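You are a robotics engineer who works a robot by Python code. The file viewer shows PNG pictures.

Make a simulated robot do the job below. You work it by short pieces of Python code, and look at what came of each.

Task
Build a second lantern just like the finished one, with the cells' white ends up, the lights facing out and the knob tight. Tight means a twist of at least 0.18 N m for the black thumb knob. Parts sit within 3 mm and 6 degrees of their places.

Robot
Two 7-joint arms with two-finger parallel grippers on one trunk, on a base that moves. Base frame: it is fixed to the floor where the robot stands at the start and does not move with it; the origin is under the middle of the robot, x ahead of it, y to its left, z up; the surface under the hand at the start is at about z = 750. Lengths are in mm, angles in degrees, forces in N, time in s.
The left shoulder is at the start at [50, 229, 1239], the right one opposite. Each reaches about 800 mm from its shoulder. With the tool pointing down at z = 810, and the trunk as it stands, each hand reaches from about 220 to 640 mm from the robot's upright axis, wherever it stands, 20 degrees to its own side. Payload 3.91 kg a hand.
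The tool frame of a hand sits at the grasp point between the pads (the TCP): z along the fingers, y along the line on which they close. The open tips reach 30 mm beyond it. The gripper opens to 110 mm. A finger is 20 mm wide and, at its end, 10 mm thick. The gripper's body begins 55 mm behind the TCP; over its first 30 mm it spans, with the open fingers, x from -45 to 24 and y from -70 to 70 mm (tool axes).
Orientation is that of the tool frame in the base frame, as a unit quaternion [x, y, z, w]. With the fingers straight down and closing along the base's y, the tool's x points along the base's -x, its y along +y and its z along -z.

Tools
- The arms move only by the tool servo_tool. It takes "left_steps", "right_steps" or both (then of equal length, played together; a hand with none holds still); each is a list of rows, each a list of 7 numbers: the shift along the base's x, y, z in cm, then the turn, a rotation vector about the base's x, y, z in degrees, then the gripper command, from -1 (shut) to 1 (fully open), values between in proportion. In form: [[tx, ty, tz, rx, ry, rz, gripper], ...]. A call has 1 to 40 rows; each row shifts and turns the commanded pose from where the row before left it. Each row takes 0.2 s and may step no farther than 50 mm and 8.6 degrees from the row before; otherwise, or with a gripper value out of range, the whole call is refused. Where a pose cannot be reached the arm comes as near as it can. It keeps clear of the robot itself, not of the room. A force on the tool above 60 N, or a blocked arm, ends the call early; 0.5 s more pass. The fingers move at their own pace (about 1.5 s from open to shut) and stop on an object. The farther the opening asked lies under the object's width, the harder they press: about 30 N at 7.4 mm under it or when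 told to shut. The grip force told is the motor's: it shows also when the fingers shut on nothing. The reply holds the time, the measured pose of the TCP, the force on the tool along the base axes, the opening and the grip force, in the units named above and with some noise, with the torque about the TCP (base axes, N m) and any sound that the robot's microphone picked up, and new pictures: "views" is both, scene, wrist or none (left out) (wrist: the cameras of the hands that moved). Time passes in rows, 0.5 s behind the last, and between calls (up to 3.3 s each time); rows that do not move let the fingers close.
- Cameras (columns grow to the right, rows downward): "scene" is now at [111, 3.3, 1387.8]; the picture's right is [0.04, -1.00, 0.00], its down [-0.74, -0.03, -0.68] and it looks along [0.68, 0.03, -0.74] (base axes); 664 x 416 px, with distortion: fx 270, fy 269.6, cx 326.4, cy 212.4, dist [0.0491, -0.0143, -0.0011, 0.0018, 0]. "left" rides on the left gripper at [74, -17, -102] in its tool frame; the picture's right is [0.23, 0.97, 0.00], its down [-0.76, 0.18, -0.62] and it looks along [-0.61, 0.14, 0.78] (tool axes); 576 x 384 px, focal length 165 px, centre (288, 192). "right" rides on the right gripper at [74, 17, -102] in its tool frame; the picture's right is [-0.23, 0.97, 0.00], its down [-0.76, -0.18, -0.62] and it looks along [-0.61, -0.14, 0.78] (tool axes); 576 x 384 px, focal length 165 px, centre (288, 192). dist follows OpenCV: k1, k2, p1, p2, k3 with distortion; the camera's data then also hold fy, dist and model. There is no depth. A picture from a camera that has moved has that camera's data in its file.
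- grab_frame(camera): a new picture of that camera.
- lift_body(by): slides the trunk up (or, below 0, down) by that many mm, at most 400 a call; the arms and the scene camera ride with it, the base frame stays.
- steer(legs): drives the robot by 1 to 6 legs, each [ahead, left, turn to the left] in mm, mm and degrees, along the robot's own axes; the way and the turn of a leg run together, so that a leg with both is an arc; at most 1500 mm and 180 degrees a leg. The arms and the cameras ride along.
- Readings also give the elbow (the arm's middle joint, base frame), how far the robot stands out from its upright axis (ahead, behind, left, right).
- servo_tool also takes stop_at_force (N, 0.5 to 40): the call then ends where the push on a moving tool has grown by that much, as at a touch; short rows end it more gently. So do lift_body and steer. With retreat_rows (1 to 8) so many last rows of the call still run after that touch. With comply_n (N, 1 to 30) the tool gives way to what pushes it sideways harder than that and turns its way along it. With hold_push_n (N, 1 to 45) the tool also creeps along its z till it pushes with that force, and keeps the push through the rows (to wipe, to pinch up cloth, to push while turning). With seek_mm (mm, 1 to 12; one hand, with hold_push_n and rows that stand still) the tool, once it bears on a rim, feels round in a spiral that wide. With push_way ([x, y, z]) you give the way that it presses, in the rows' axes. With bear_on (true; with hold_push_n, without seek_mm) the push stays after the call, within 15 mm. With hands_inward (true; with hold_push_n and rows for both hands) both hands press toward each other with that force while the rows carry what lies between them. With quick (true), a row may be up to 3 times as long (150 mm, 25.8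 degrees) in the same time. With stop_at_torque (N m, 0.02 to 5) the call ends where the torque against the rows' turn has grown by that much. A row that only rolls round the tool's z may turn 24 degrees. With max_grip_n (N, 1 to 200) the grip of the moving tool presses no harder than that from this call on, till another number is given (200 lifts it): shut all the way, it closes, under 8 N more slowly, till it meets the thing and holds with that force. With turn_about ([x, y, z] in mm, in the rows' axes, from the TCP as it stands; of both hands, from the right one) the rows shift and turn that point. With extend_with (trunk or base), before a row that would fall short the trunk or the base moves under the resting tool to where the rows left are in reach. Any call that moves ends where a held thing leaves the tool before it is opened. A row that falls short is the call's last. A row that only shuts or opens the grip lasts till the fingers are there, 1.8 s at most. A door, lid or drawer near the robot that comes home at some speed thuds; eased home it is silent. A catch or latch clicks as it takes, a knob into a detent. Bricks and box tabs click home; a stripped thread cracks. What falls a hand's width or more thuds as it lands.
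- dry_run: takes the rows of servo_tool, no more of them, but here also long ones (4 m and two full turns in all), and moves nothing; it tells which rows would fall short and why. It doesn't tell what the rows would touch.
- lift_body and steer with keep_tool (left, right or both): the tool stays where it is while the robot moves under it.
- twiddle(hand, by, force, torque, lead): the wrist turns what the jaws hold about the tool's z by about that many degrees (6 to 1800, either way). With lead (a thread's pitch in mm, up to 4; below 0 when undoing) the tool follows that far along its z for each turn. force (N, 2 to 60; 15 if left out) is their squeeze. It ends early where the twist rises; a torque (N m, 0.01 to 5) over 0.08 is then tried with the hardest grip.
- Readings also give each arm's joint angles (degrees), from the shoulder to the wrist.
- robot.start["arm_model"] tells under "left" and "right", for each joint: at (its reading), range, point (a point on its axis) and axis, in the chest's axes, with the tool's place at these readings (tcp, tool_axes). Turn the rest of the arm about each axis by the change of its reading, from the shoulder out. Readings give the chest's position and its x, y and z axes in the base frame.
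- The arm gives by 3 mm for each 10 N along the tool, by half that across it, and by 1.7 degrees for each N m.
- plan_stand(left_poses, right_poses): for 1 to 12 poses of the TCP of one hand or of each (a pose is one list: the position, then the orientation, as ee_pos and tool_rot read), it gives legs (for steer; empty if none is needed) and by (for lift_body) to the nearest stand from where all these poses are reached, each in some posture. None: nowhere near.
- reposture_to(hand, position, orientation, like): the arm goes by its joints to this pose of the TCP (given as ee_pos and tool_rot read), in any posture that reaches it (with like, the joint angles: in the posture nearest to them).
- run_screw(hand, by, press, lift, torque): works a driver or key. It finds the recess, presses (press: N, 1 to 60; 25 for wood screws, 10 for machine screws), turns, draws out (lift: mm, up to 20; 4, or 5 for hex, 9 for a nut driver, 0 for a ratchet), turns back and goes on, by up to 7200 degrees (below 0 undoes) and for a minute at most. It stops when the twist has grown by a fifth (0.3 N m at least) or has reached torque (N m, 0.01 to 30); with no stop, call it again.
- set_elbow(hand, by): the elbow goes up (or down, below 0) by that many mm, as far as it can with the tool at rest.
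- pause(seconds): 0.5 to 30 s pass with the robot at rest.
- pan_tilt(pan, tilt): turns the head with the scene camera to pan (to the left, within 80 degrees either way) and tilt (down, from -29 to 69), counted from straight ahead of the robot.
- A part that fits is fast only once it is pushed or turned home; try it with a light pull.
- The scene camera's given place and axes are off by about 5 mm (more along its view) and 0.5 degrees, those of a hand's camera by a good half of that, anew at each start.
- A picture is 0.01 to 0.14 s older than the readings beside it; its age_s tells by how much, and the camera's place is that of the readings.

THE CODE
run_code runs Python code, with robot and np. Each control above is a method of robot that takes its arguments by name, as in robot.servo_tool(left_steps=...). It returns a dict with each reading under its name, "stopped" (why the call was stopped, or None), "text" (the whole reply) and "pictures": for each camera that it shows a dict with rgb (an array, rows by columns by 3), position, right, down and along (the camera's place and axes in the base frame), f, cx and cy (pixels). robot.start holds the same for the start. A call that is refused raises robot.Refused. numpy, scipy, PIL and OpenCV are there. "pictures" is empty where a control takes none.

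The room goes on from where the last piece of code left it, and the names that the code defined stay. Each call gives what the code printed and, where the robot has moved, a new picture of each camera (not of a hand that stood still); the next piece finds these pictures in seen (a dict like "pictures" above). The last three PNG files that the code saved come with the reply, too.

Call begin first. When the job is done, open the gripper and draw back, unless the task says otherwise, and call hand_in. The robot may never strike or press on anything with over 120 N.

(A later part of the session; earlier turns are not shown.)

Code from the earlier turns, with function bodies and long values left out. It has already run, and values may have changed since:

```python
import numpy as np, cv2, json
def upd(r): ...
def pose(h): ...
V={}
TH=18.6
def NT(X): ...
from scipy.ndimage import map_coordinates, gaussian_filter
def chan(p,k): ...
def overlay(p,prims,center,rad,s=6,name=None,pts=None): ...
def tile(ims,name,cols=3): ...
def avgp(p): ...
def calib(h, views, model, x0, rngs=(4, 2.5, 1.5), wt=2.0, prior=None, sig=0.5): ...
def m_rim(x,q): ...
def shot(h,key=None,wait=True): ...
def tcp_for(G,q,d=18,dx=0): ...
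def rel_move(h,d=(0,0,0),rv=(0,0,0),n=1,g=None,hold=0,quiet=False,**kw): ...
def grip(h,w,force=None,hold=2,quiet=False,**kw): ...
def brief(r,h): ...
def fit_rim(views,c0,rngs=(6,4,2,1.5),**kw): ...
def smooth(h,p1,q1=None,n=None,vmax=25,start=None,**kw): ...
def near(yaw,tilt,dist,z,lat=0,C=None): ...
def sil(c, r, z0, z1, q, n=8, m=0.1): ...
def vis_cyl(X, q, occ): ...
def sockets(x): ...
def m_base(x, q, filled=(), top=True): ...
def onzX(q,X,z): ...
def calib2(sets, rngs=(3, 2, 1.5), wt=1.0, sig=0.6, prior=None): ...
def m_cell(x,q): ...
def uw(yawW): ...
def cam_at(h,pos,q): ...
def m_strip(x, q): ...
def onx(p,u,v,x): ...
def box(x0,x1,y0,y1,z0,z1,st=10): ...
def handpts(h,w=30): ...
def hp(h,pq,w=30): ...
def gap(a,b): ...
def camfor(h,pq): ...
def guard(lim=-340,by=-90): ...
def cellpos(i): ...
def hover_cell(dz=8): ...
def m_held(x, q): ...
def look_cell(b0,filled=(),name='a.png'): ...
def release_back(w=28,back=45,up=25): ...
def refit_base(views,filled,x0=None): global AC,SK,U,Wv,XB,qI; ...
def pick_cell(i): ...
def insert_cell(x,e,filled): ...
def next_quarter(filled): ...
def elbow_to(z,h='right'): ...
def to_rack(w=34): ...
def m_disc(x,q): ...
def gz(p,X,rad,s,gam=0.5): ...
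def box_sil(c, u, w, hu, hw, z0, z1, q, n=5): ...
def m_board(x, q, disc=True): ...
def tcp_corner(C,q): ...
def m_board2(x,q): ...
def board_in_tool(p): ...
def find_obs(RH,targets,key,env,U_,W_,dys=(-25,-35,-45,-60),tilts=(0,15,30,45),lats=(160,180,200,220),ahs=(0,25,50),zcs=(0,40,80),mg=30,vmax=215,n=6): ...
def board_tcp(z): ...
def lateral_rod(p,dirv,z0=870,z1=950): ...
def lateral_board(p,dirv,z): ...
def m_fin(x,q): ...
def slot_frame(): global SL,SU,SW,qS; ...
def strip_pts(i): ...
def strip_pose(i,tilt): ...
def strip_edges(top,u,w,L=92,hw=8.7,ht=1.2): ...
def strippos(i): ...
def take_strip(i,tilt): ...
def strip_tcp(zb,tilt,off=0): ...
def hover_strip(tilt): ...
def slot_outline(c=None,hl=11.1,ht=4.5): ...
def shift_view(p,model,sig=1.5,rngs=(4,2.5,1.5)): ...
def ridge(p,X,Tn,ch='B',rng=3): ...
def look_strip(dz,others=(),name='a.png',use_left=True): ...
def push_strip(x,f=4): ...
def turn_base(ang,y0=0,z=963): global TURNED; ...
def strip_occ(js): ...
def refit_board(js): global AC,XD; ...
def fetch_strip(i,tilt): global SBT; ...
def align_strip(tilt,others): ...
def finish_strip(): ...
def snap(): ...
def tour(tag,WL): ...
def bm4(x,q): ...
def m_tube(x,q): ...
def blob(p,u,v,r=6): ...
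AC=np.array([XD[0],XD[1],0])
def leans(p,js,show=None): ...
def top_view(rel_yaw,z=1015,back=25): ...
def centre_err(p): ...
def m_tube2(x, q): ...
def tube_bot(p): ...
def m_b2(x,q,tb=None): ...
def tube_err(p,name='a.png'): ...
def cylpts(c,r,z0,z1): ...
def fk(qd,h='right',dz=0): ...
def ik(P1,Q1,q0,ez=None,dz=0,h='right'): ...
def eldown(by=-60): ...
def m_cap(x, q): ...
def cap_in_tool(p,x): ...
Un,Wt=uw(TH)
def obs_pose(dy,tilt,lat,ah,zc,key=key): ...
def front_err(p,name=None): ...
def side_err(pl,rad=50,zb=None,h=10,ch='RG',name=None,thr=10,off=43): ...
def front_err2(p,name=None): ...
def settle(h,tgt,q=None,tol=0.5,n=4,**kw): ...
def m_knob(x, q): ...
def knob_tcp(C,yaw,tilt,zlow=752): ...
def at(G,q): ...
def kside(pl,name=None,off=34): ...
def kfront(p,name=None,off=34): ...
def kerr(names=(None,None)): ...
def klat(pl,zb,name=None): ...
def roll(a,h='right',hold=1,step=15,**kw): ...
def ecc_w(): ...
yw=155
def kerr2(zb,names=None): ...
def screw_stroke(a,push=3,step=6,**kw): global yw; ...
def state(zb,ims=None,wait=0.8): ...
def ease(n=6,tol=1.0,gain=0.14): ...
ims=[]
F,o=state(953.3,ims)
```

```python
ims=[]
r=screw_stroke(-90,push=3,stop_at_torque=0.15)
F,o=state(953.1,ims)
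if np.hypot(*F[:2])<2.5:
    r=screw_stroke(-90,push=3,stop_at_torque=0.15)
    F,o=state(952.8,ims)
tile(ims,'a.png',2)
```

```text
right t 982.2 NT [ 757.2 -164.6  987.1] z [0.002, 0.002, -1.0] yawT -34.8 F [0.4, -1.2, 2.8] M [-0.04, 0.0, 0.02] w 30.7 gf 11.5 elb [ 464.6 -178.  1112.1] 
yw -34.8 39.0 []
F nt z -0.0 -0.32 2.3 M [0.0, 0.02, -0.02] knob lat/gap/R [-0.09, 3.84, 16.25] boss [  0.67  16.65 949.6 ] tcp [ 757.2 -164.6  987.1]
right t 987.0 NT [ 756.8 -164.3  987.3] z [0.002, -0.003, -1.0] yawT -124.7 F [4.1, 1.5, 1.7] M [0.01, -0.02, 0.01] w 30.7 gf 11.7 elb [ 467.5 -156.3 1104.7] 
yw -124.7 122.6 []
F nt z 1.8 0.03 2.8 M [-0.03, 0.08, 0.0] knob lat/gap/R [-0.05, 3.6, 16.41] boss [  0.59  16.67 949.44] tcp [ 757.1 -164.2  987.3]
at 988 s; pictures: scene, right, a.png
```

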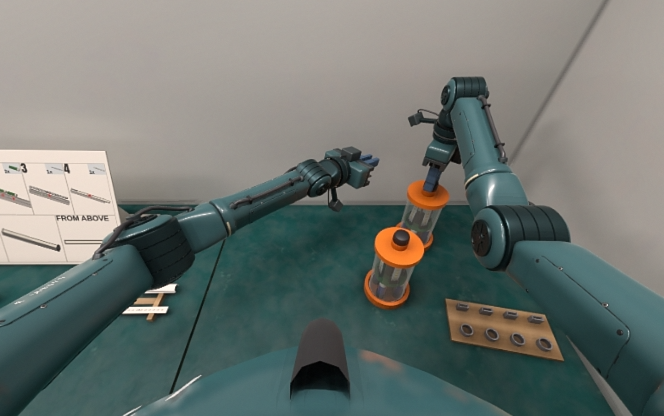

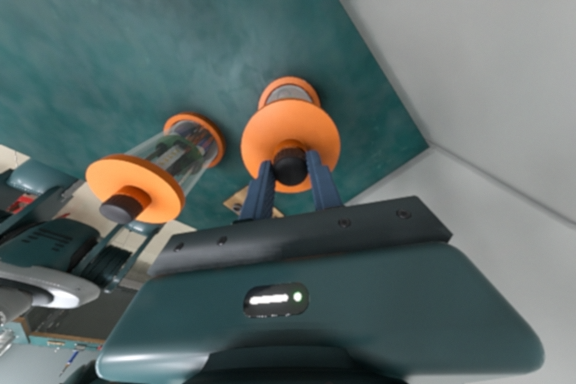

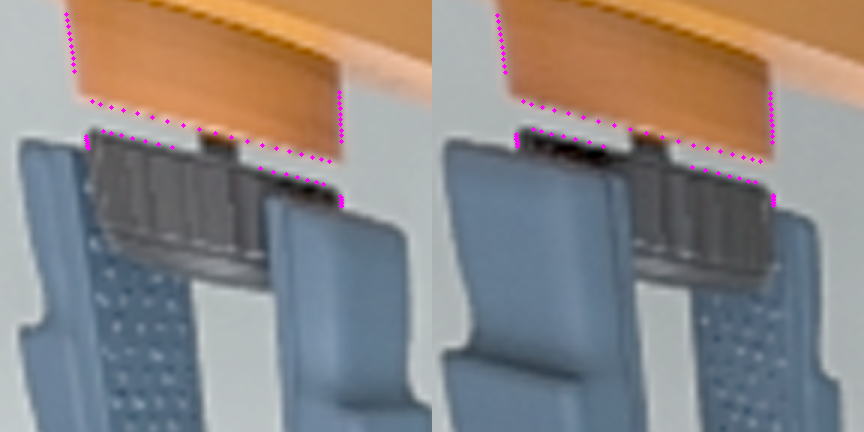

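```python
print('yw',yw)
def cycle(a0=70,a=-180,force=12,tq=0.10,gapz=3.0,ims=None,step=9):
    global yw
    r=grip('right',39.5,hold=2,quiet=True)
    if abs(a0-yw)>2: r=roll(a0-yw,step=16,quiet=True); yw=a0
    assert not r['stopped'],r['stopped']
    r=grip('right',0,force=force,hold=4,quiet=True)
    r=upd(robot.pause(seconds=0.6)); F=np.array(r['right_ft_force']); print(' grip F',(F@Un).round(1),(F@Wt).round(1),F[2],'w',r['right_grip_width'])
    r=screw_stroke(a,push=2.5,step=step,stop_at_torque=tq)
    F,o=state(949.3+gapz,ims)
    return r,F,o
ims=[]; g_=3.6
for k in range(3):
    r,F,o=cycle(gapz=g_-0.5,ims=ims); g_=o[1]
    if r['stopped'] or np.hypot(*F[:2])>3.2: break
tile(ims,'a.png',3)
```

```text
yw -124.69996482056987
 grip F 0.4 0.5 -0.4 w 31.3
right t 999.1 NT [ 757.4 -164.2  985.8] z [0.001, -0.007, -1.0] yawT -110.1 F [1.3, -2.5, 2.5] M [0.0, -0.02, 0.03] w 31.3 gf 9.9 elb [ 462.9 -152.7 1108.2] 
yw -110.1 107.7 []
F nt z 0.53 -1.87 2.7 M [-0.02, 0.03, -0.01] knob lat/gap/R [-0.03, 3.1, 16.35] boss [  0.67  16.65 949.58] tcp [ 757.4 -164.1  985.8]
 grip F 2.9 0.9 0.4 w 31.4
right t 1011.5 NT [ 757.  -164.8  983.1] z [0.003, -0.006, -1.0] yawT -110.4 F [1.5, -2.0, 2.5] M [0.0, 0.0, 0.0] w 31.4 gf 10.0 elb [ 462.7 -145.8 1109.1] 
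yw -110.4 106.8 []
F nt z 0.5 -2.59 2.9 M [0.04, 0.05, 0.01] knob lat/gap/R [-2.77, 2.54, 19.71] boss [  0.7   16.66 949.48] tcp [ 757.  -164.8  983.1]
 grip F 1.6 -1.2 -0.8 w 31.7
right t 1023.8 NT [ 756.5 -165.3  980.7] z [0.003, -0.006, -1.0] yawT -109.6 F [1.5, -2.2, 1.8] M [0.01, 0.07, 0.01] w 31.7 gf 10.9 elb [ 462.1 -140.9 1106.6] 
yw -109.6 105.1 []
F nt z 0.47 -2.69 2.9 M [0.04, 0.04, 0.02] knob lat/gap/R [2.39, 1.46, 16.06] boss [  0.66  16.63 949.37] tcp [ 756.5 -165.2  980.7]
at 1025 s; pictures: scene, right, a.png
```

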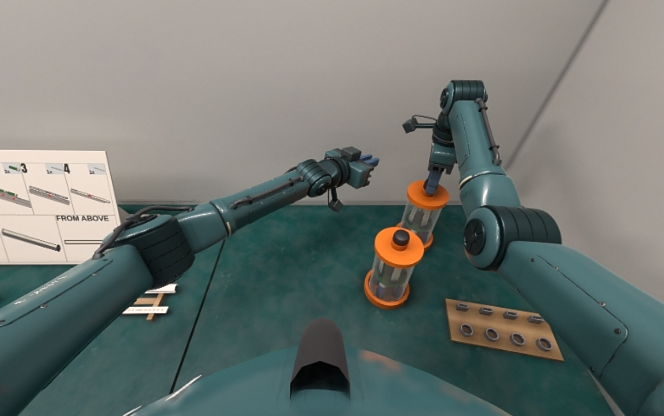

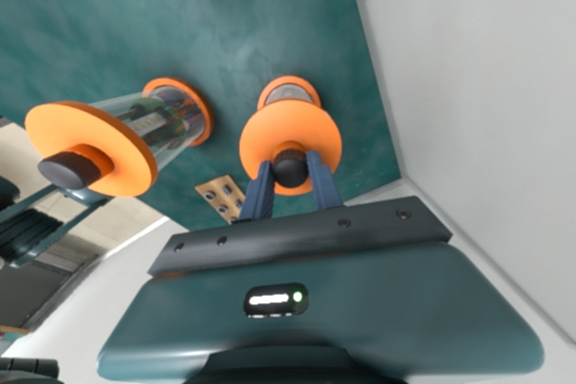

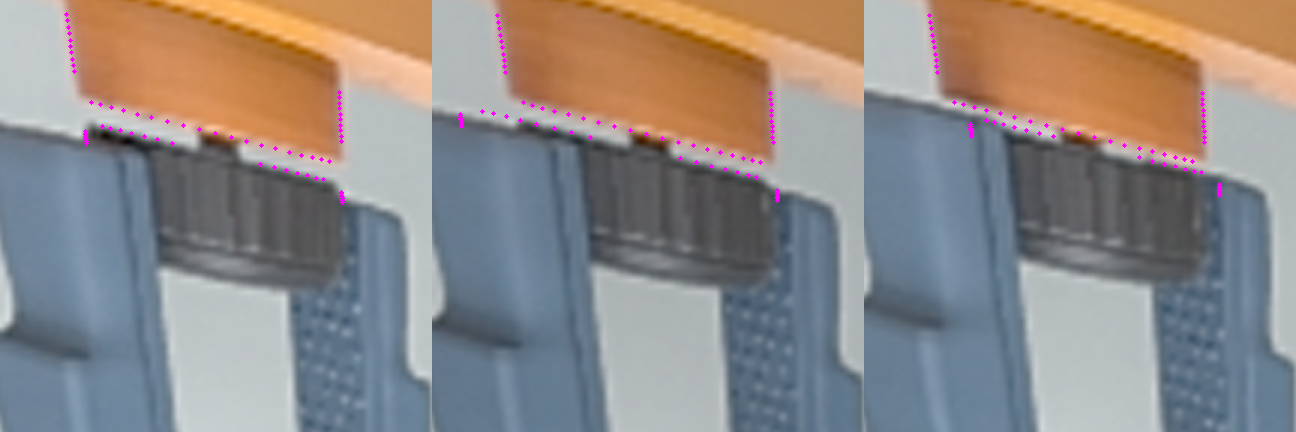

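```python
def stroke2(a,step=9,tq=0.10,dzs=None):
    global yw
    n=int(np.ceil(abs(a)/step))
    r=rel_move('right',d=[0,0,a/360*1.0 if dzs is None else dzs],rv=[0,0,a],n=n,hold=0,stop_at_torque=tq)
    P,Q=pose('right'); xx=Q.apply([-1,0,0]); y=np.degrees(np.arctan2(xx[1],xx[0]))-TH
    yw=y if abs(y)<175 else yw+a
    print('yw',round(yw,1),r['right_joint angles'][-1],[l for l in r['text'].split('\n') if any(k in l for k in ('sound','heard'))])
    return r
def cycle2(a0=70,a=-180,force=12,tq=0.10,gapz=3.0,ims=None,step=9,shift=(0,0,0)):
    global yw
    r=grip('right',39.5,hold=2,quiet=True)
    if np.any(shift): r=rel_move('right',shift,n=2,hold=0,quiet=True)
    if abs(a0-yw)>2: r=roll(a0-yw,step=16,quiet=True); yw=a0
    assert not r['stopped'],r['stopped']
    r=grip('right',0,force=force,hold=4,quiet=True)
    r=upd(robot.pause(seconds=0.6)); F=np.array(r['right_ft_force']); print(' grip F',(F@Un).round(1),(F@Wt).round(1),F[2],'w',r['right_grip_width'])
    r=stroke2(a,step=step,tq=tq)
    F,o=state(949.3+gapz,ims)
    return r,F,o
ims=[]
r,F,o=cycle2(a0=85,gapz=1.6,ims=ims,shift=np.array([0,0,4.5])+Un*0.2-Wt*0.2)
tile(ims,'a.png',1)
```

```text
grip F 3.1 0.4 -0.1 w 30.8
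right t 1036.6 NT [ 756.7 -164.7  983. ] z [0.004, -0.001, -1.0] yawT -95.0 F [2.1, -1.9, 0.4] M [0.05, -0.01, 0.0] w 30.8 gf 11.2 elb [ 463.6 -145.2 1106. ] 
yw -95.0 90.9 []
F nt z -0.39 -2.72 0.8 M [0.04, -0.1, 0.01] knob lat/gap/R [-0.14, 1.47, 16.29] boss [  0.47  16.62 949.45] tcp [ 756.6 -164.6  983.1]
at 1038 s; pictures: scene, right, a.png
```

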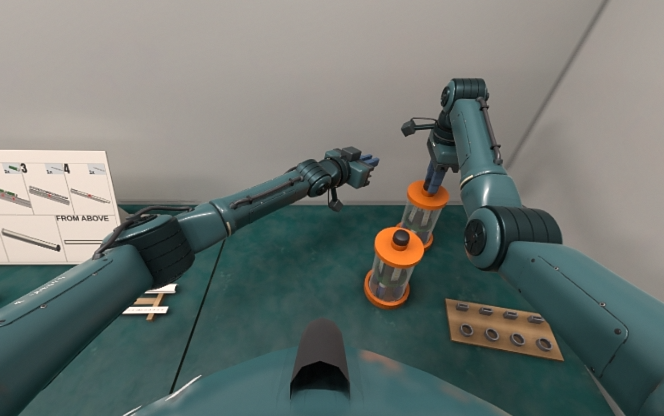

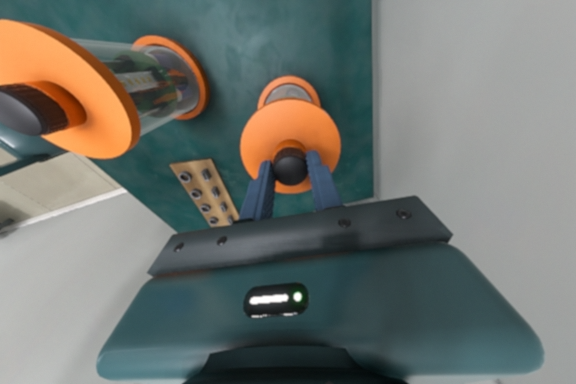

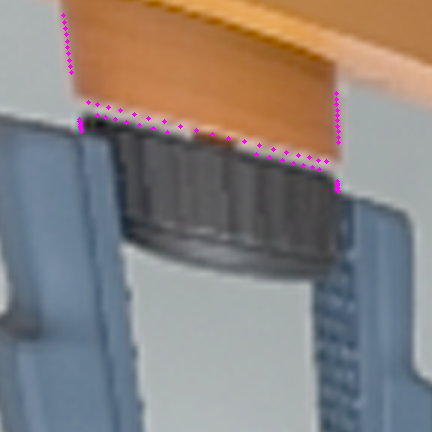

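```python
ims=[]; g_=1.47; sh=Un*0.4-Wt*0.3
for k in range(2):
    r,F,o=cycle2(a0=85,gapz=max(g_-0.5,0.3),ims=ims,shift=sh,step=6,tq=0.09); g_=o[1]
    if r['stopped']: break
    sh=np.clip(F*[1,1,0]*0.06,-0.25,0.25)
tile(ims,'a.png',2)
```

```text
grip F -0.6 -0.4 0.1 w 30.6
right t 1051.0 NT [ 756.4 -165.4  983.2] z [0.002, -0.001, -1.0] yawT -95.1 F [1.1, -2.1, 0.5] M [0.0, -0.01, 0.0] w 30.6 gf 11.4 elb [ 461.4 -144.7 1107. ] 
yw -95.1 91.5 []
F nt z 0.31 -3.16 0.1 M [0.0, -0.13, 0.01] knob lat/gap/R [-0.17, 0.96, 16.29] boss [  0.54  16.68 949.51] tcp [ 756.4 -165.4  983.1]
 grip F -0.3 1.0 -0.4 w 30.8
right t 1065.5 NT [ 757.3 -164.8  983.6] z [0.001, 0.002, -1.0] yawT -94.9 F [-2.2, -0.7, 0.4] M [0.02, 0.09, 0.05] w 30.8 gf 11.3 elb [ 463.9 -146.  1109.2] 
yw -94.9 90.7 []
F nt z -2.28 -0.5 0.1 M [-0.01, 0.05, 0.03] knob lat/gap/R [-0.09, 0.17, 16.33] boss [  0.83  16.66 949.78] tcp [ 757.1 -164.3  983.4]
at 1067 s; pictures: scene, a.png
```

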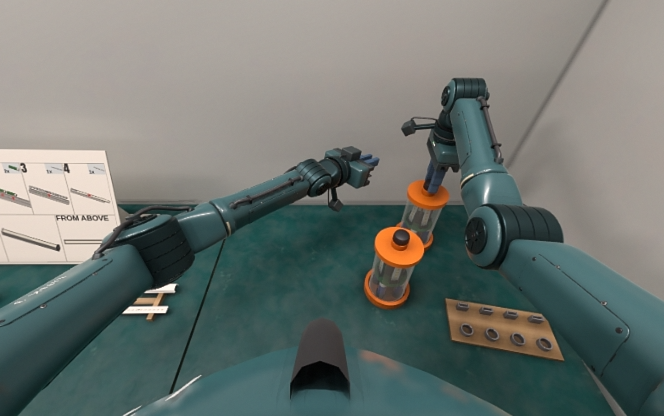

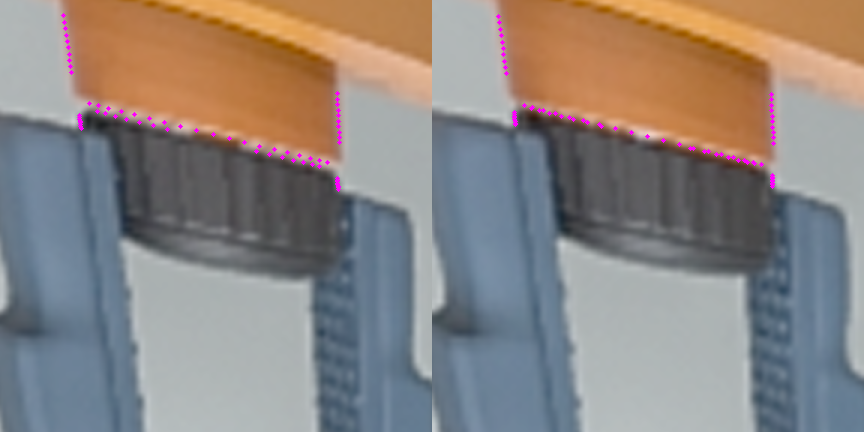

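```python
def Mz(n=6):
    a=[]; 
    for k in range(n):
        r=upd(robot.pause(seconds=0.5)); a.append(r['right_moment']+r['right_ft_force'])
    a=np.array(a); return a.mean(0).round(3),a.std(0).round(3)
r=grip('right',39.5,hold=2,quiet=True)
r=rel_move('right',-Un*0.15+[0,0,-0.3],n=1,quiet=True)
r=roll(80-yw,step=16,quiet=True); yw=80
M0,s0=Mz(); print('free',M0,s0)
V['t0']=shot('left')
r=grip('right',0,force=35,hold=4)
r=stroke2(-120,step=3,tq=0.08)
print(Mz())
V['t1']=shot('left')
tile([overlay(V[k],[],AC+[0,0,935],75,4) for k in ('t0','t1')],'a.png',2)
```

```text
free [ 0.   -0.    0.    0.02 -0.15  0.15] [0.02 0.02 0.01 0.66 0.49 0.54]
right t 1075.5 NT [ 757.9 -164.4  982.9] z [-0.006, 0.002, -1.0] yawT 79.8 F [1.7, 1.1, -0.3] M [0.0, -0.03, -0.01] w 30.5 gf 30.1 elb [ 464.1 -187.7 1117.9] 
right t 1083.8 NT [ 757.8 -164.4  982.7] z [0.002, 0.006, -1.0] yawT -23.8 F [-0.4, -1.6, 0.6] M [0.0, 0.02, -0.05] w 30.5 gf 29.8 elb [ 463.4 -165.6 1105.8] STOP stopped in row 36 (right hand): the torque grew by the amount asked; the commanded pose is now the measured one
yw -23.8 24.7 []
(array([ 0.  , -0.01, -0.04, -0.2 , -0.25, -0.32]), array([0.02, 0.01, 0.03, 0.61, 0.43, 0.44]))
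at 1087 s; pictures: scene, right, a.png
```

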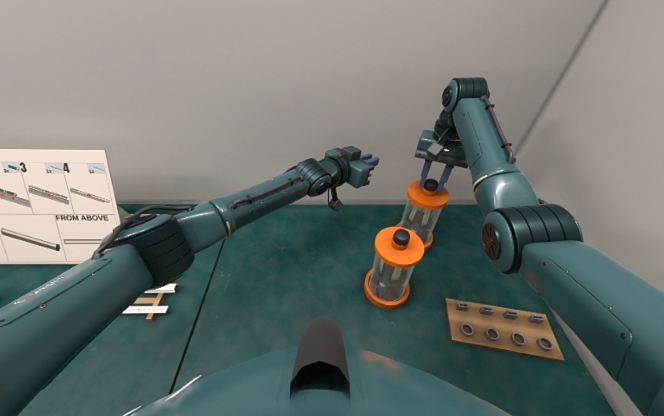

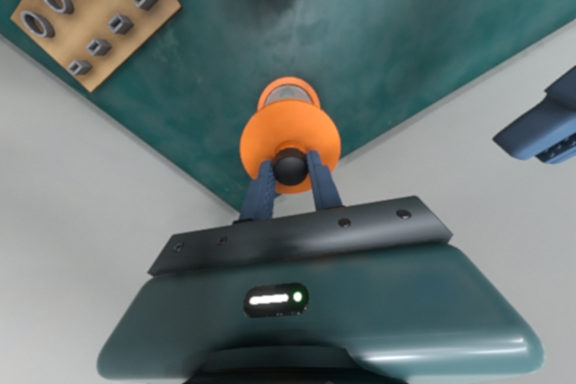

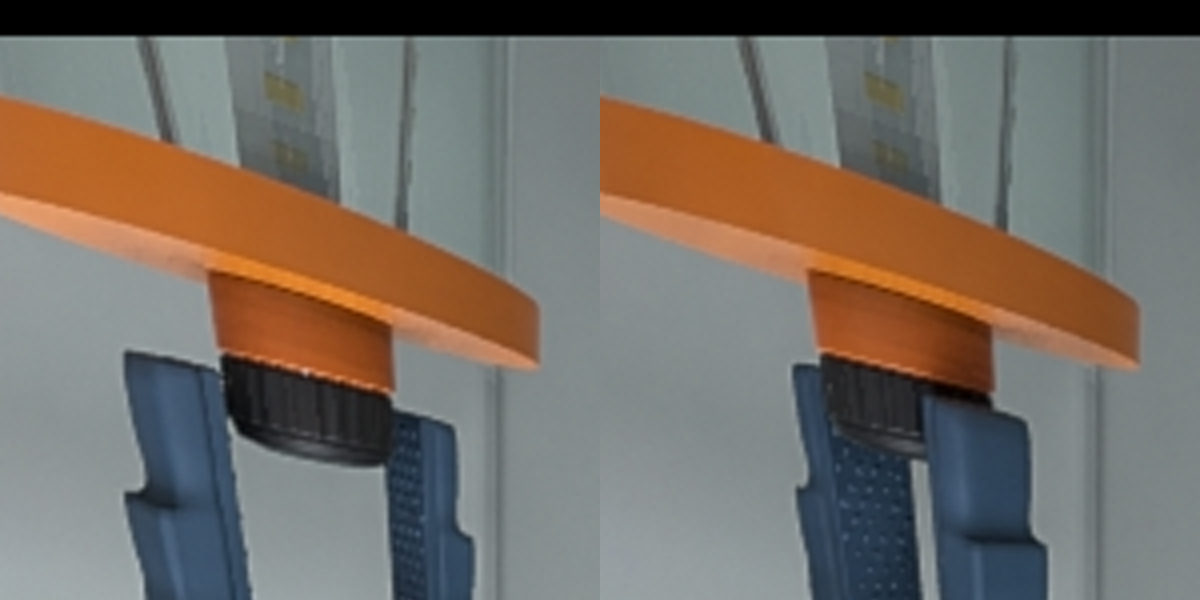

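```python
log=[]
for k in range(8):
    r=rel_move('right',rv=[0,0,-3],n=1,hold=1,quiet=True); yw-=3
    m,s=Mz(3); log.append((yw,m[2])); print(round(yw,1),m,[l for l in r['text'].split('\n') if any(k in l for k in ('sound','heard'))],r['right_grip_width'],r['right_grasp_force'])
    if abs(m[2])>0.235 or r['stopped']: break
V['t2']=shot('left')
tile([overlay(V[k],[],AC+[0,0,935],75,4) for k in ('t1','t2')],'a.png',2)
```

```text
-26.8 [-0.02  0.02  0.06  0.6   0.23  2.67] [] 30.5 30.1
-29.8 [ 0.    0.01  0.07  0.43  0.03 -0.5 ] [] 30.5 29.8
-32.8 [ 0.01 -0.    0.06  0.3   0.07  0.03] [] 30.5 30.2
-35.8 [-0.02  0.    0.07 -0.33 -0.3   0.2 ] [] 30.5 29.7
-38.8 [-0.01  0.    0.08  0.17  0.03  0.07] [] 30.5 29.9
-41.8 [-0.01  0.    0.1  -0.13  0.03 -0.3 ] [] 30.5 30.1
-44.8 [ 0.02 -0.04  0.09 -1.3   0.53 -2.77] [] 30.5 29.8
-47.8 [ 0.02  0.01  0.09 -0.8   0.4  -0.  ] [] 30.5 29.7
at 1105 s; pictures: scene, right, a.png
```

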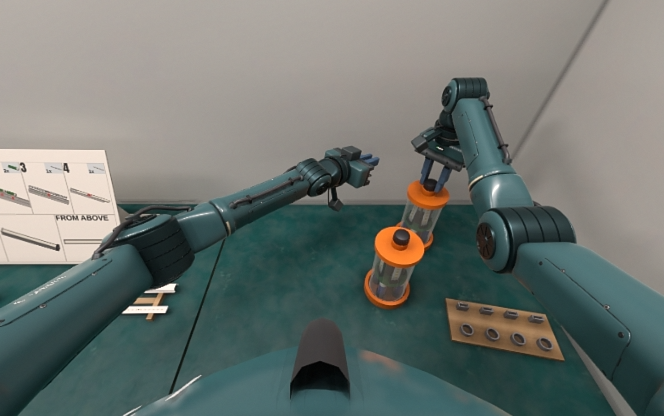

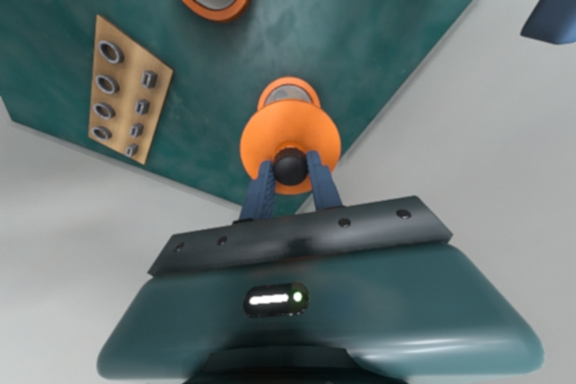

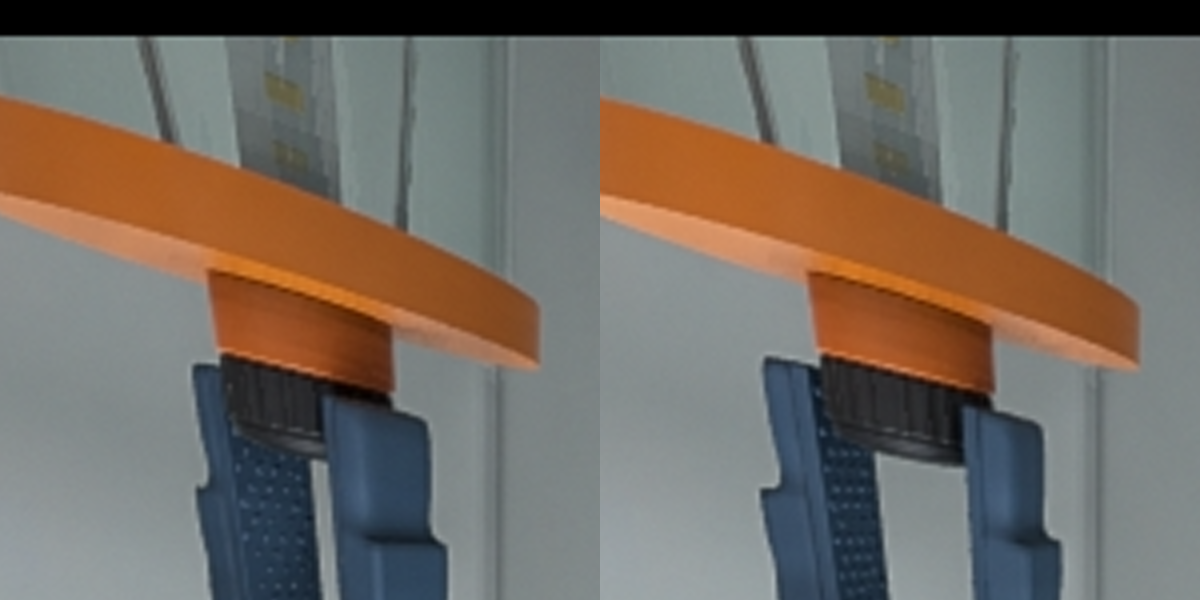

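```python
def strip_shift(a,b):
    A=chan(a,'Y')[2:22,118:160]; B=chan(b,'Y'); best=[]
    for dx in np.arange(-8,8.01,0.1):
        yy,xx=np.mgrid[2:22,118:160]; best.append((np.mean((map_coordinates(B,[yy,xx+dx],order=1)-A-(map_coordinates(B,[yy,xx+dx],order=1)-A).mean())**2),dx))
    return round(float(min(best)[1]),1)
print(strip_shift(V['t0'],V['t2']))
for k in range(11):
    r=rel_move('right',d=[0,0,-0.015],rv=[0,0,-6],n=2,hold=1,quiet=True); yw-=6
    m,s=Mz(3); log.append((yw,m[2])); pl=shot('left'); sh=strip_shift(V['t0'],pl)
    print(round(yw,1),m,[l for l in r['text'].split('\n') if any(k in l for k in ('sound','heard'))],r['right_grip_width'],'strip px',sh)
    if abs(m[2])>0.235 or r['stopped'] or abs(sh)>2.5: break
V['t3']=pl
tile([overlay(V[k],[],AC+[0,0,935],75,4) for k in ('t1','t3')],'a.png',2)
```

```text
0.3
-53.8 [ 0.   -0.03  0.1  -1.47  0.07 -2.77] [] 30.5 strip px 0.3
-59.8 [ 0.   -0.04  0.05  2.37 -0.13 -0.17] [] 30.5 strip px 0.6
-65.8 [ 0.    0.    0.11 -0.87 -0.6   0.07] [] 30.5 strip px -0.3
-71.8 [ 0.02 -0.04  0.07 -0.43  1.9   0.  ] [] 30.5 strip px -0.5
-77.8 [-0.06 -0.02  0.06  0.2  -2.37  0.3 ] [] 30.5 strip px -5.4
at 1119 s; pictures: scene, right, a.png
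```

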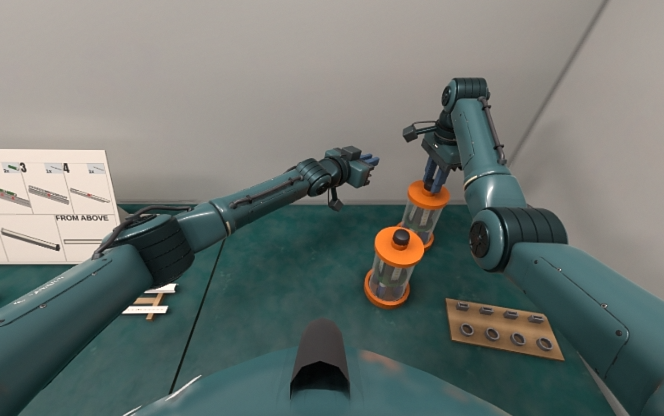

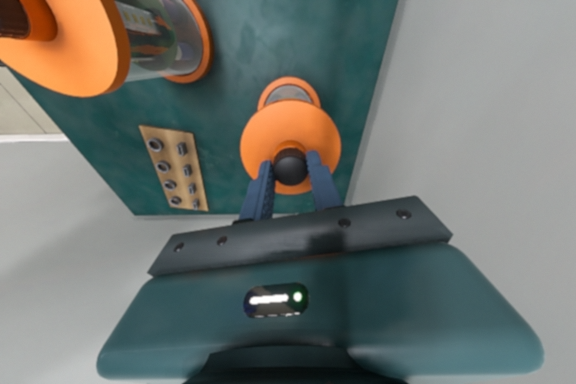

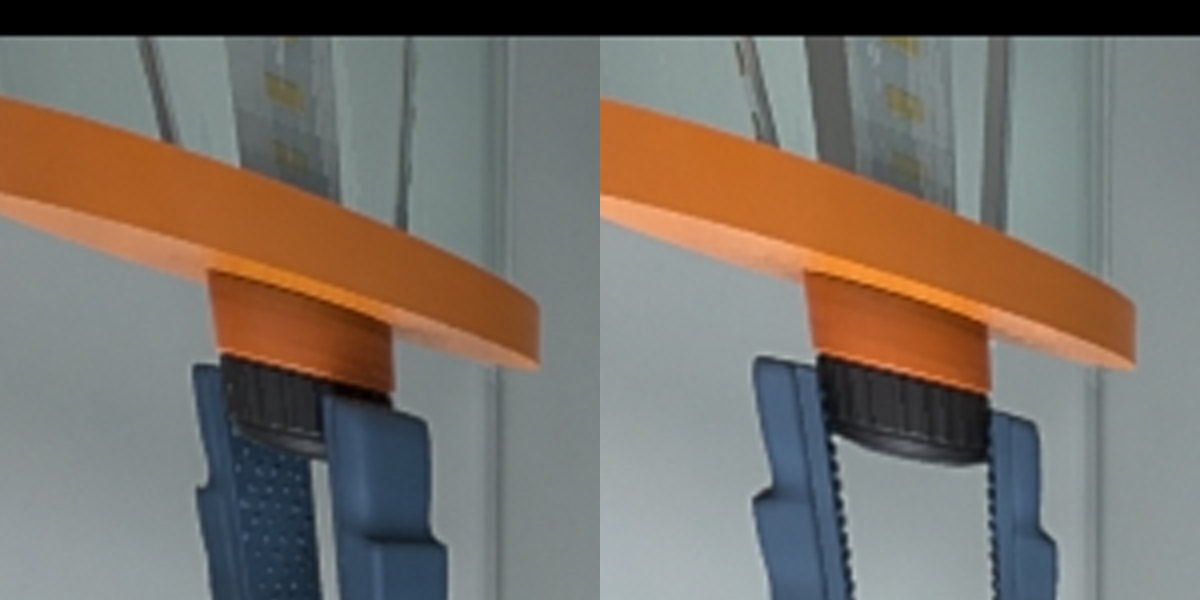

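```python
r=grip('right',39.5,hold=3,quiet=True)
V['t4']=shot('left'); F,o=state(949.6)
r=roll(70-yw,step=16,quiet=True); yw=70
r=rel_move('right',[0,0,0.8],n=1,quiet=True)
r=grip('right',0,force=200,hold=4)
F=ease(n=4,tol=1.0,gain=0.1)
r=rel_move('right',n=1,hold=8,hold_push_n=20)
print(Mz(4))
V['t5']=shot('left')
tile([overlay(V[k],[],AC+[0,0,935],75,4) for k in ('t4','t5')],'a.png',2)
```

```text
F nt z 0.07 0.82 0.1 M [0.02, -0.03, 0.04] knob lat/gap/R [-0.06, -0.16, 16.11] boss [ -0.62  16.51 949.98] tcp [ 757.7 -163.5  983. ]
right t 1127.0 NT [ 757.2 -165.8  983.9] z [-0.004, 0.004, -1.0] yawT 70.3 F [2.9, -0.1, 0.8] M [0.0, 0.0, -0.01] w 30.1 gf 29.5 elb [ 461.7 -187.  1120.2] 
  F 2.91 -0.77 0.3 [-0.02, -0.02, 0.0]
  F 0.69 -1.39 0.4 [0.02, 0.0, -0.01]
  F 0.22 -0.29 0.1 [-0.01, 0.04, -0.01]
right t 1132.7 NT [ 757.2 -165.8  983.9] z [-0.001, 0.007, -1.0] yawT 70.1 F [-2.2, -1.4, 20.6] M [-0.07, 0.24, 0.02] w 30.1 gf 30.1 elb [ 464.2 -185.9 1117.2] 
(array([-0.06,  0.23,  0.03, -2.42, -2.4 , 20.6 ]), array([0.01, 0.01, 0.02, 0.4 , 0.16, 0.39]))
at 1135 s; pictures: scene, right, a.png
```

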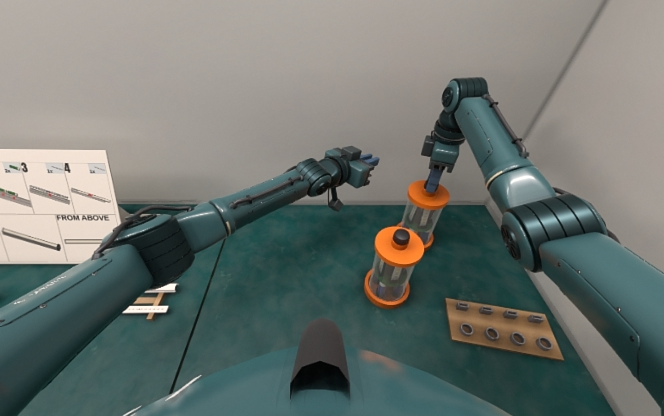

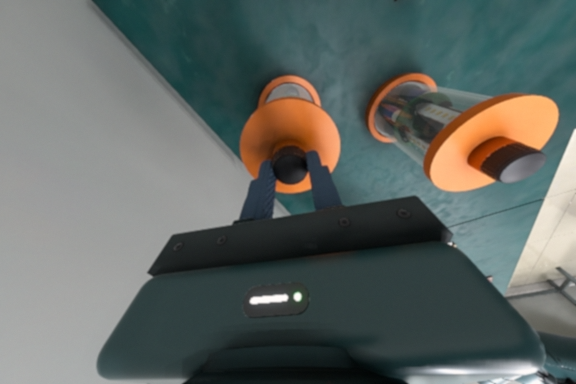

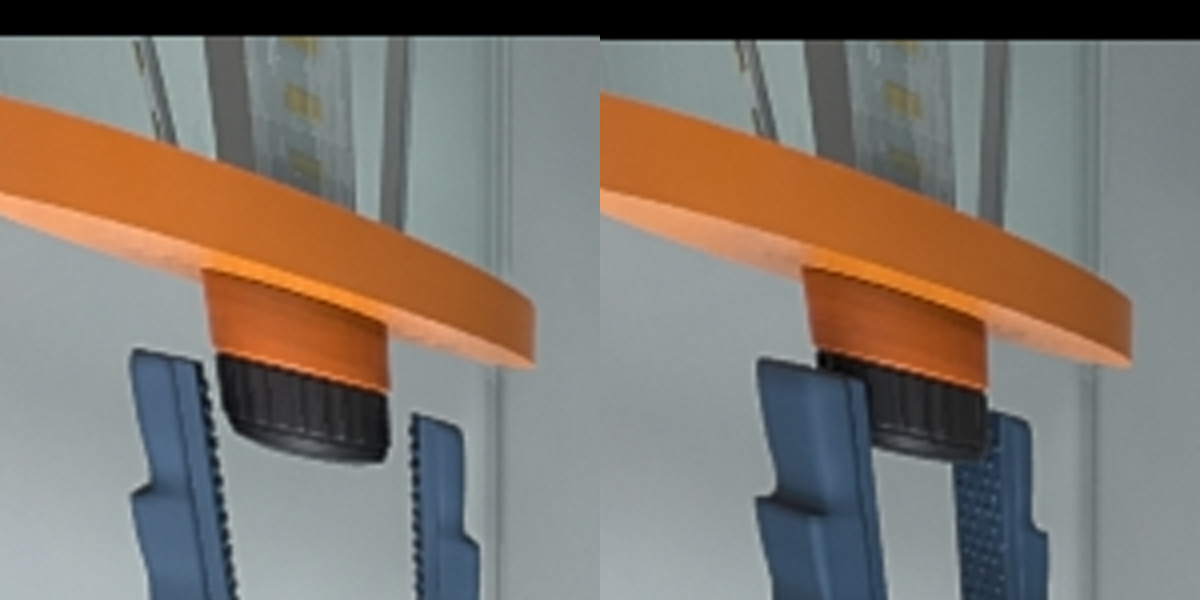

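```python
F=ease(n=3,tol=1.6,gain=0.1)
V['t5']=shot('left')
def led_u(p):
    q=p['rgb'].astype(float); Yl=np.minimum(q[...,0],q[...,1])-q[...,2]; sub=np.clip(Yl[8:24,125:165]-14,0,None)*(q[8:24,125:165,0]<1.25*q[8:24,125:165,1])
    return round(float((sub.sum(0)*np.arange(125,165)).sum()/sub.sum()),2)
print([ (k,led_u(V[k])) for k in ('t0','t2','t3','t4','t5')])
u5=led_u(V['t5'])
for k in range(14):
    r=rel_move('right',d=[0,0,-0.03],rv=[0,0,-10],n=3,hold=1,quiet=True); yw-=10
    m,s=Mz(3); log.append((yw,m[2])); pl=shot('left'); sh=led_u(pl)-u5
    print(round(yw,1),m,[l for l in r['text'].split('\n') if any(k in l for k in ('sound','heard'))],r['right_grip_width'],'led px',round(sh,2))
    if abs(m[2])>0.255 or r['stopped'] or abs(sh)>2.0 or np.hypot(m[3],m[4])>5.5: break
V['t6']=pl
tile([overlay(V[k],[],AC+[0,0,935],75,4) for k in ('t5','t6')],'a.png',2)
```

```text
F -2.22 -1.57 19.8 [-0.08, 0.25, -0.02]
  F -1.65 -1.77 19.9 [-0.08, 0.22, 0.01]
  F -3.03 0.39 18.2 [-0.04, 0.17, -0.03]
[('t0', 144.43), ('t2', 144.92), ('t3', 149.28), ('t4', 149.2), ('t5', 150.58)]
60 [-0.01  0.09  0.2  -0.6  -0.2  17.73] [] 30.1 led px 0.06
50 [-0.03  0.02  0.2  -0.83 -1.5  17.9 ] [] 30.1 led px 0.26
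40 [-0.03  0.04  0.19 -0.07 -1.33 17.13] [] 30.6 led px 0.11
30 [-0.04  0.04  0.24 -0.77 -1.57 16.47] [] 30.2 led px 0.09
20 [-0.06  0.    0.28  0.37 -0.7  16.87] [] 30.4 led px -0.03
at 1155 s; pictures: scene, right, a.png
```

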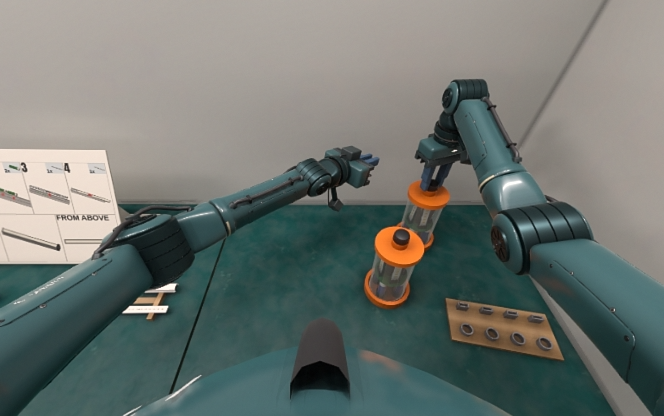

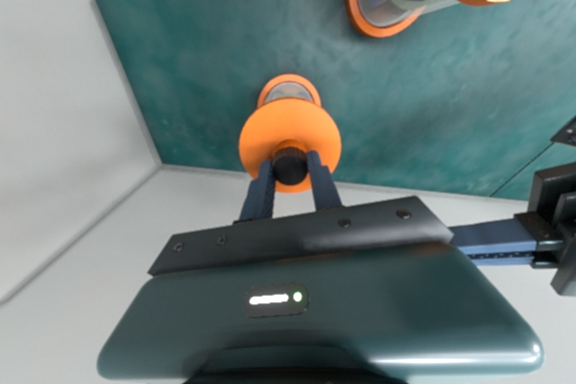

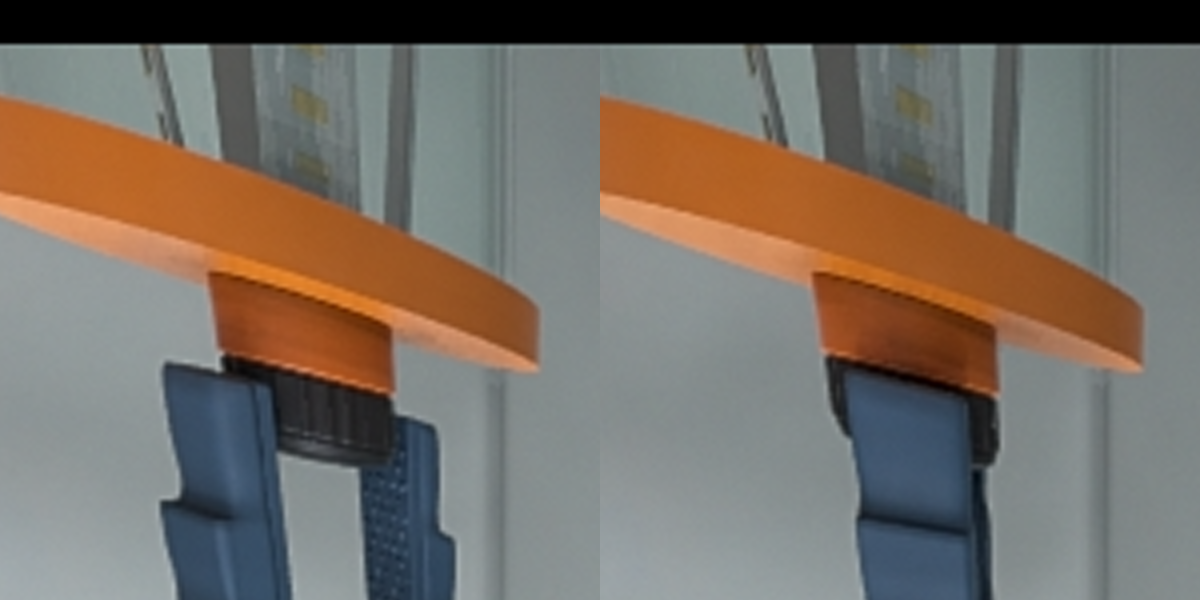

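```python
print(Mz(6))
for k in range(5):
    r=rel_move('right',d=[0,0,-0.1],rv=[0,0,-8],n=3,hold=1,quiet=True); yw-=8
    m,s=Mz(5); log.append((yw,m[2])); pl=shot('left'); sh=led_u(pl)-u5
    print(round(yw,1),m,[l for l in r['text'].split('\n') if any(k in l for k in ('sound','heard'))],r['right_grip_width'],'led px',round(sh,2))
    if abs(m[2])>0.315 or r['stopped'] or abs(sh)>2.0 or np.hypot(m[3],m[4])>5.5: break
V['t7']=pl
tile([overlay(V[k],[],AC+[0,0,935],75,4) for k in ('t6','t7')],'a.png',2)
```

```text
(array([-0.07,  0.01,  0.08,  0.17, -0.53, 16.65]), array([0.03, 0.02, 0.03, 0.51, 0.56, 0.49]))
12 [-0.05 -0.07  0.24  2.4  -0.06 14.7 ] [] 30.8 led px -0.16
4 [-0.1  -0.03  0.19  0.08 -0.76 13.4 ] [] 31.2 led px 0.05
-4 [-0.08 -0.07  0.13  2.38  0.36 11.32] [] 30.9 led px -0.41
-12 [-0.22 -0.13  0.22  3.58  0.98 11.56] [] 30.7 led px -0.72
-20 [-0.19 -0.13  0.18  4.84 -0.4  11.4 ] [] 30.9 led px -1.08
at 1177 s; pictures: scene, right, a.png
```

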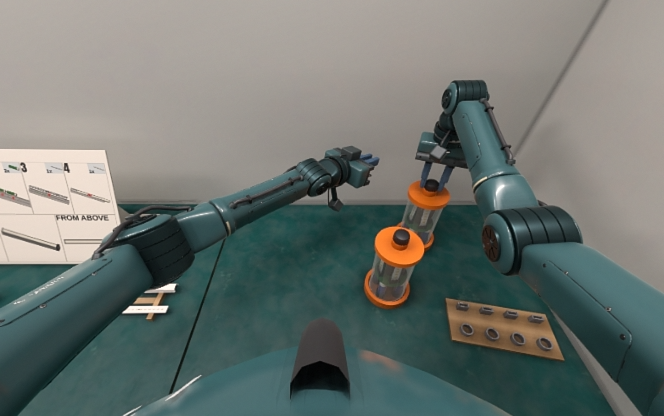

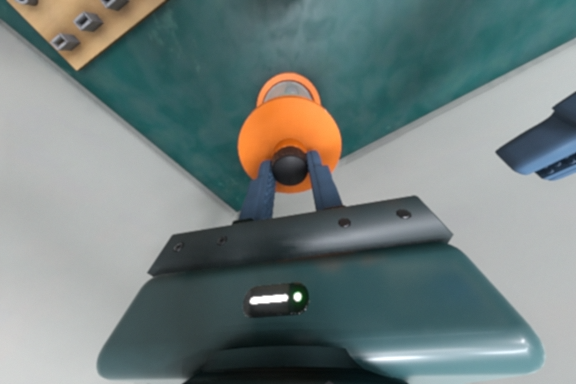

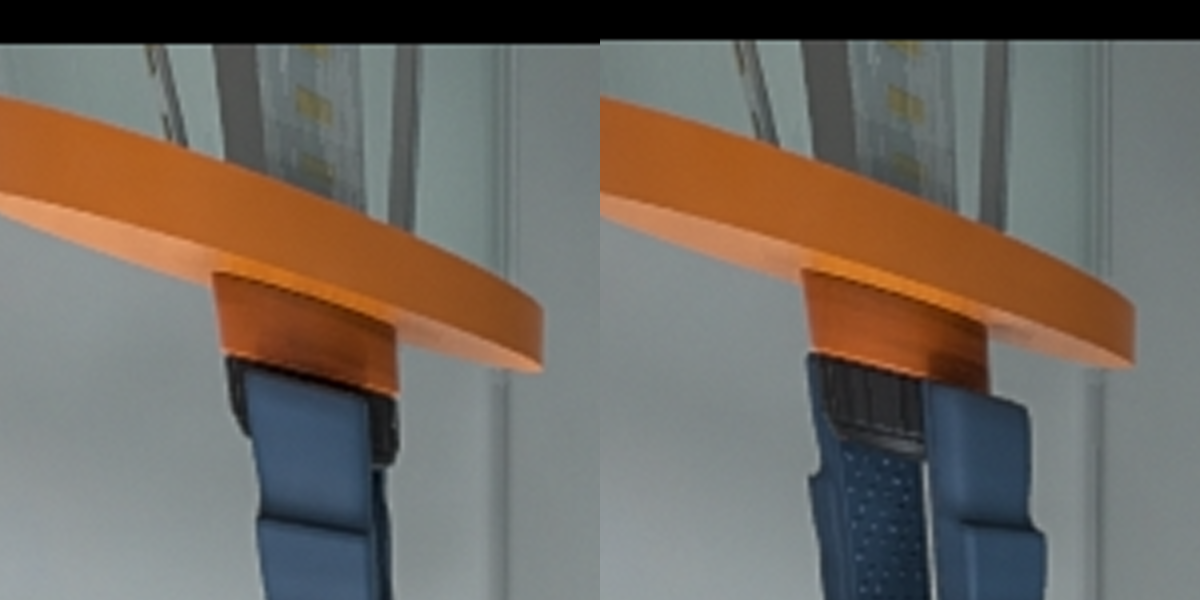

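```python
print(r['text'])
F=ease(n=3,tol=1.8,gain=0.12)
r=rel_move('right',[0,0,float(F[2])*0.3],n=4,hold=1)
r=grip('right',42,hold=3)
r=rel_move('right',[0,0,25],n=3,hold=1)
pl=shot('left','t8'); p=shot('right','t8r')
qq=dict(pl); qq['rgb']=np.clip(255*(pl['rgb']/255.)**0.6,0,255).astype(np.uint8)
overlay(qq,[],AC+[0,0,940],65,7,'a.png');
```

```text
time_s: 1174.4
left_ee_pos: [762.1, 248.2, 997.8]
left_tool_rot: [0.18, 0.772, -0.138, 0.594]
left_ft_force: [0.1, -0.5, 0.1]
left_moment: [0.01, 0.03, -0.02]
left_grip_width: 11.6
left_grasp_force: 0.1
left_joint angles: [62.6, 4.0, -74.1, 53.3, 47.0, -9.2, 13.6]
left_elbow: [326.3, 455.4, 1087.8]
right_ee_pos: [772.3, 83.4, 980.4]
right_tool_rot: [0.001, 1.0, 0.001, 0.008]
right_ft_force: [5.0, 0.1, 11.5]
right_moment: [-0.11, -0.07, 0.44]
right_grip_width: 30.9
right_grasp_force: 29.9
right_joint angles: [63.2, 6.9, -8.4, 43.5, 11.0, -105.2, 19.5]
right_elbow: [492.8, -13.1, 1104.6]
right joints allow a turn about the tool's z of: [170.0, -200.0]
trunk travel left (down, up): [-446.0, 57.0]
robot x, y, heading: [89.6, 132.9, 18.6]
stands out: [707.0, 295.0, 303.0, 324.0]
chest position: [90.3, 131.8, 1226.8]
chest axes: [[0.9476, 0.3194, 0.0008], [-0.3194, 0.9476, -0.0003], [-0.0008, 0.0, 1.0]]
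head pan, tilt: [0.1, 45.0]
stops so far: 2
  F 5.21 -2.07 11.5 [-0.17, -0.12, 0.1]
  F 4.74 -2.23 11.1 [-0.2, -0.11, 0.09]
  F 1.7 -1.52 11.6 [-0.16, -0.13, 0.06]
right t 1182.5 NT [ 758.6 -167.3  980.3] z [0.012, 0.002, -1.0] yawT -19.5 F [0.4, -1.2, 5.4] M [-0.09, -0.3, 0.0] w 30.9 gf 30.2 elb [ 461.8 -167.  1105.2] 
right t 1184.1 NT [ 758.8 -167.6  980. ] z [0.012, 0.002, -1.0] yawT -19.5 F [-0.1, -0.3, -0.3] M [-0.01, -0.04, 0.02] w 41.5 gf 0.0 elb [ 459.8 -167.7 1105.5] 
right t 1185.2 NT [ 757.3 -167.1  999. ] z [0.0, 0.008, -1.0] yawT -19.7 F [0.7, 0.5, 0.0] M [0.0, -0.01, -0.01] w 41.5 gf 0.1 elb [ 467.4 -167.4 1113.4]
at 1186 s; pictures: scene, right, a.png
```

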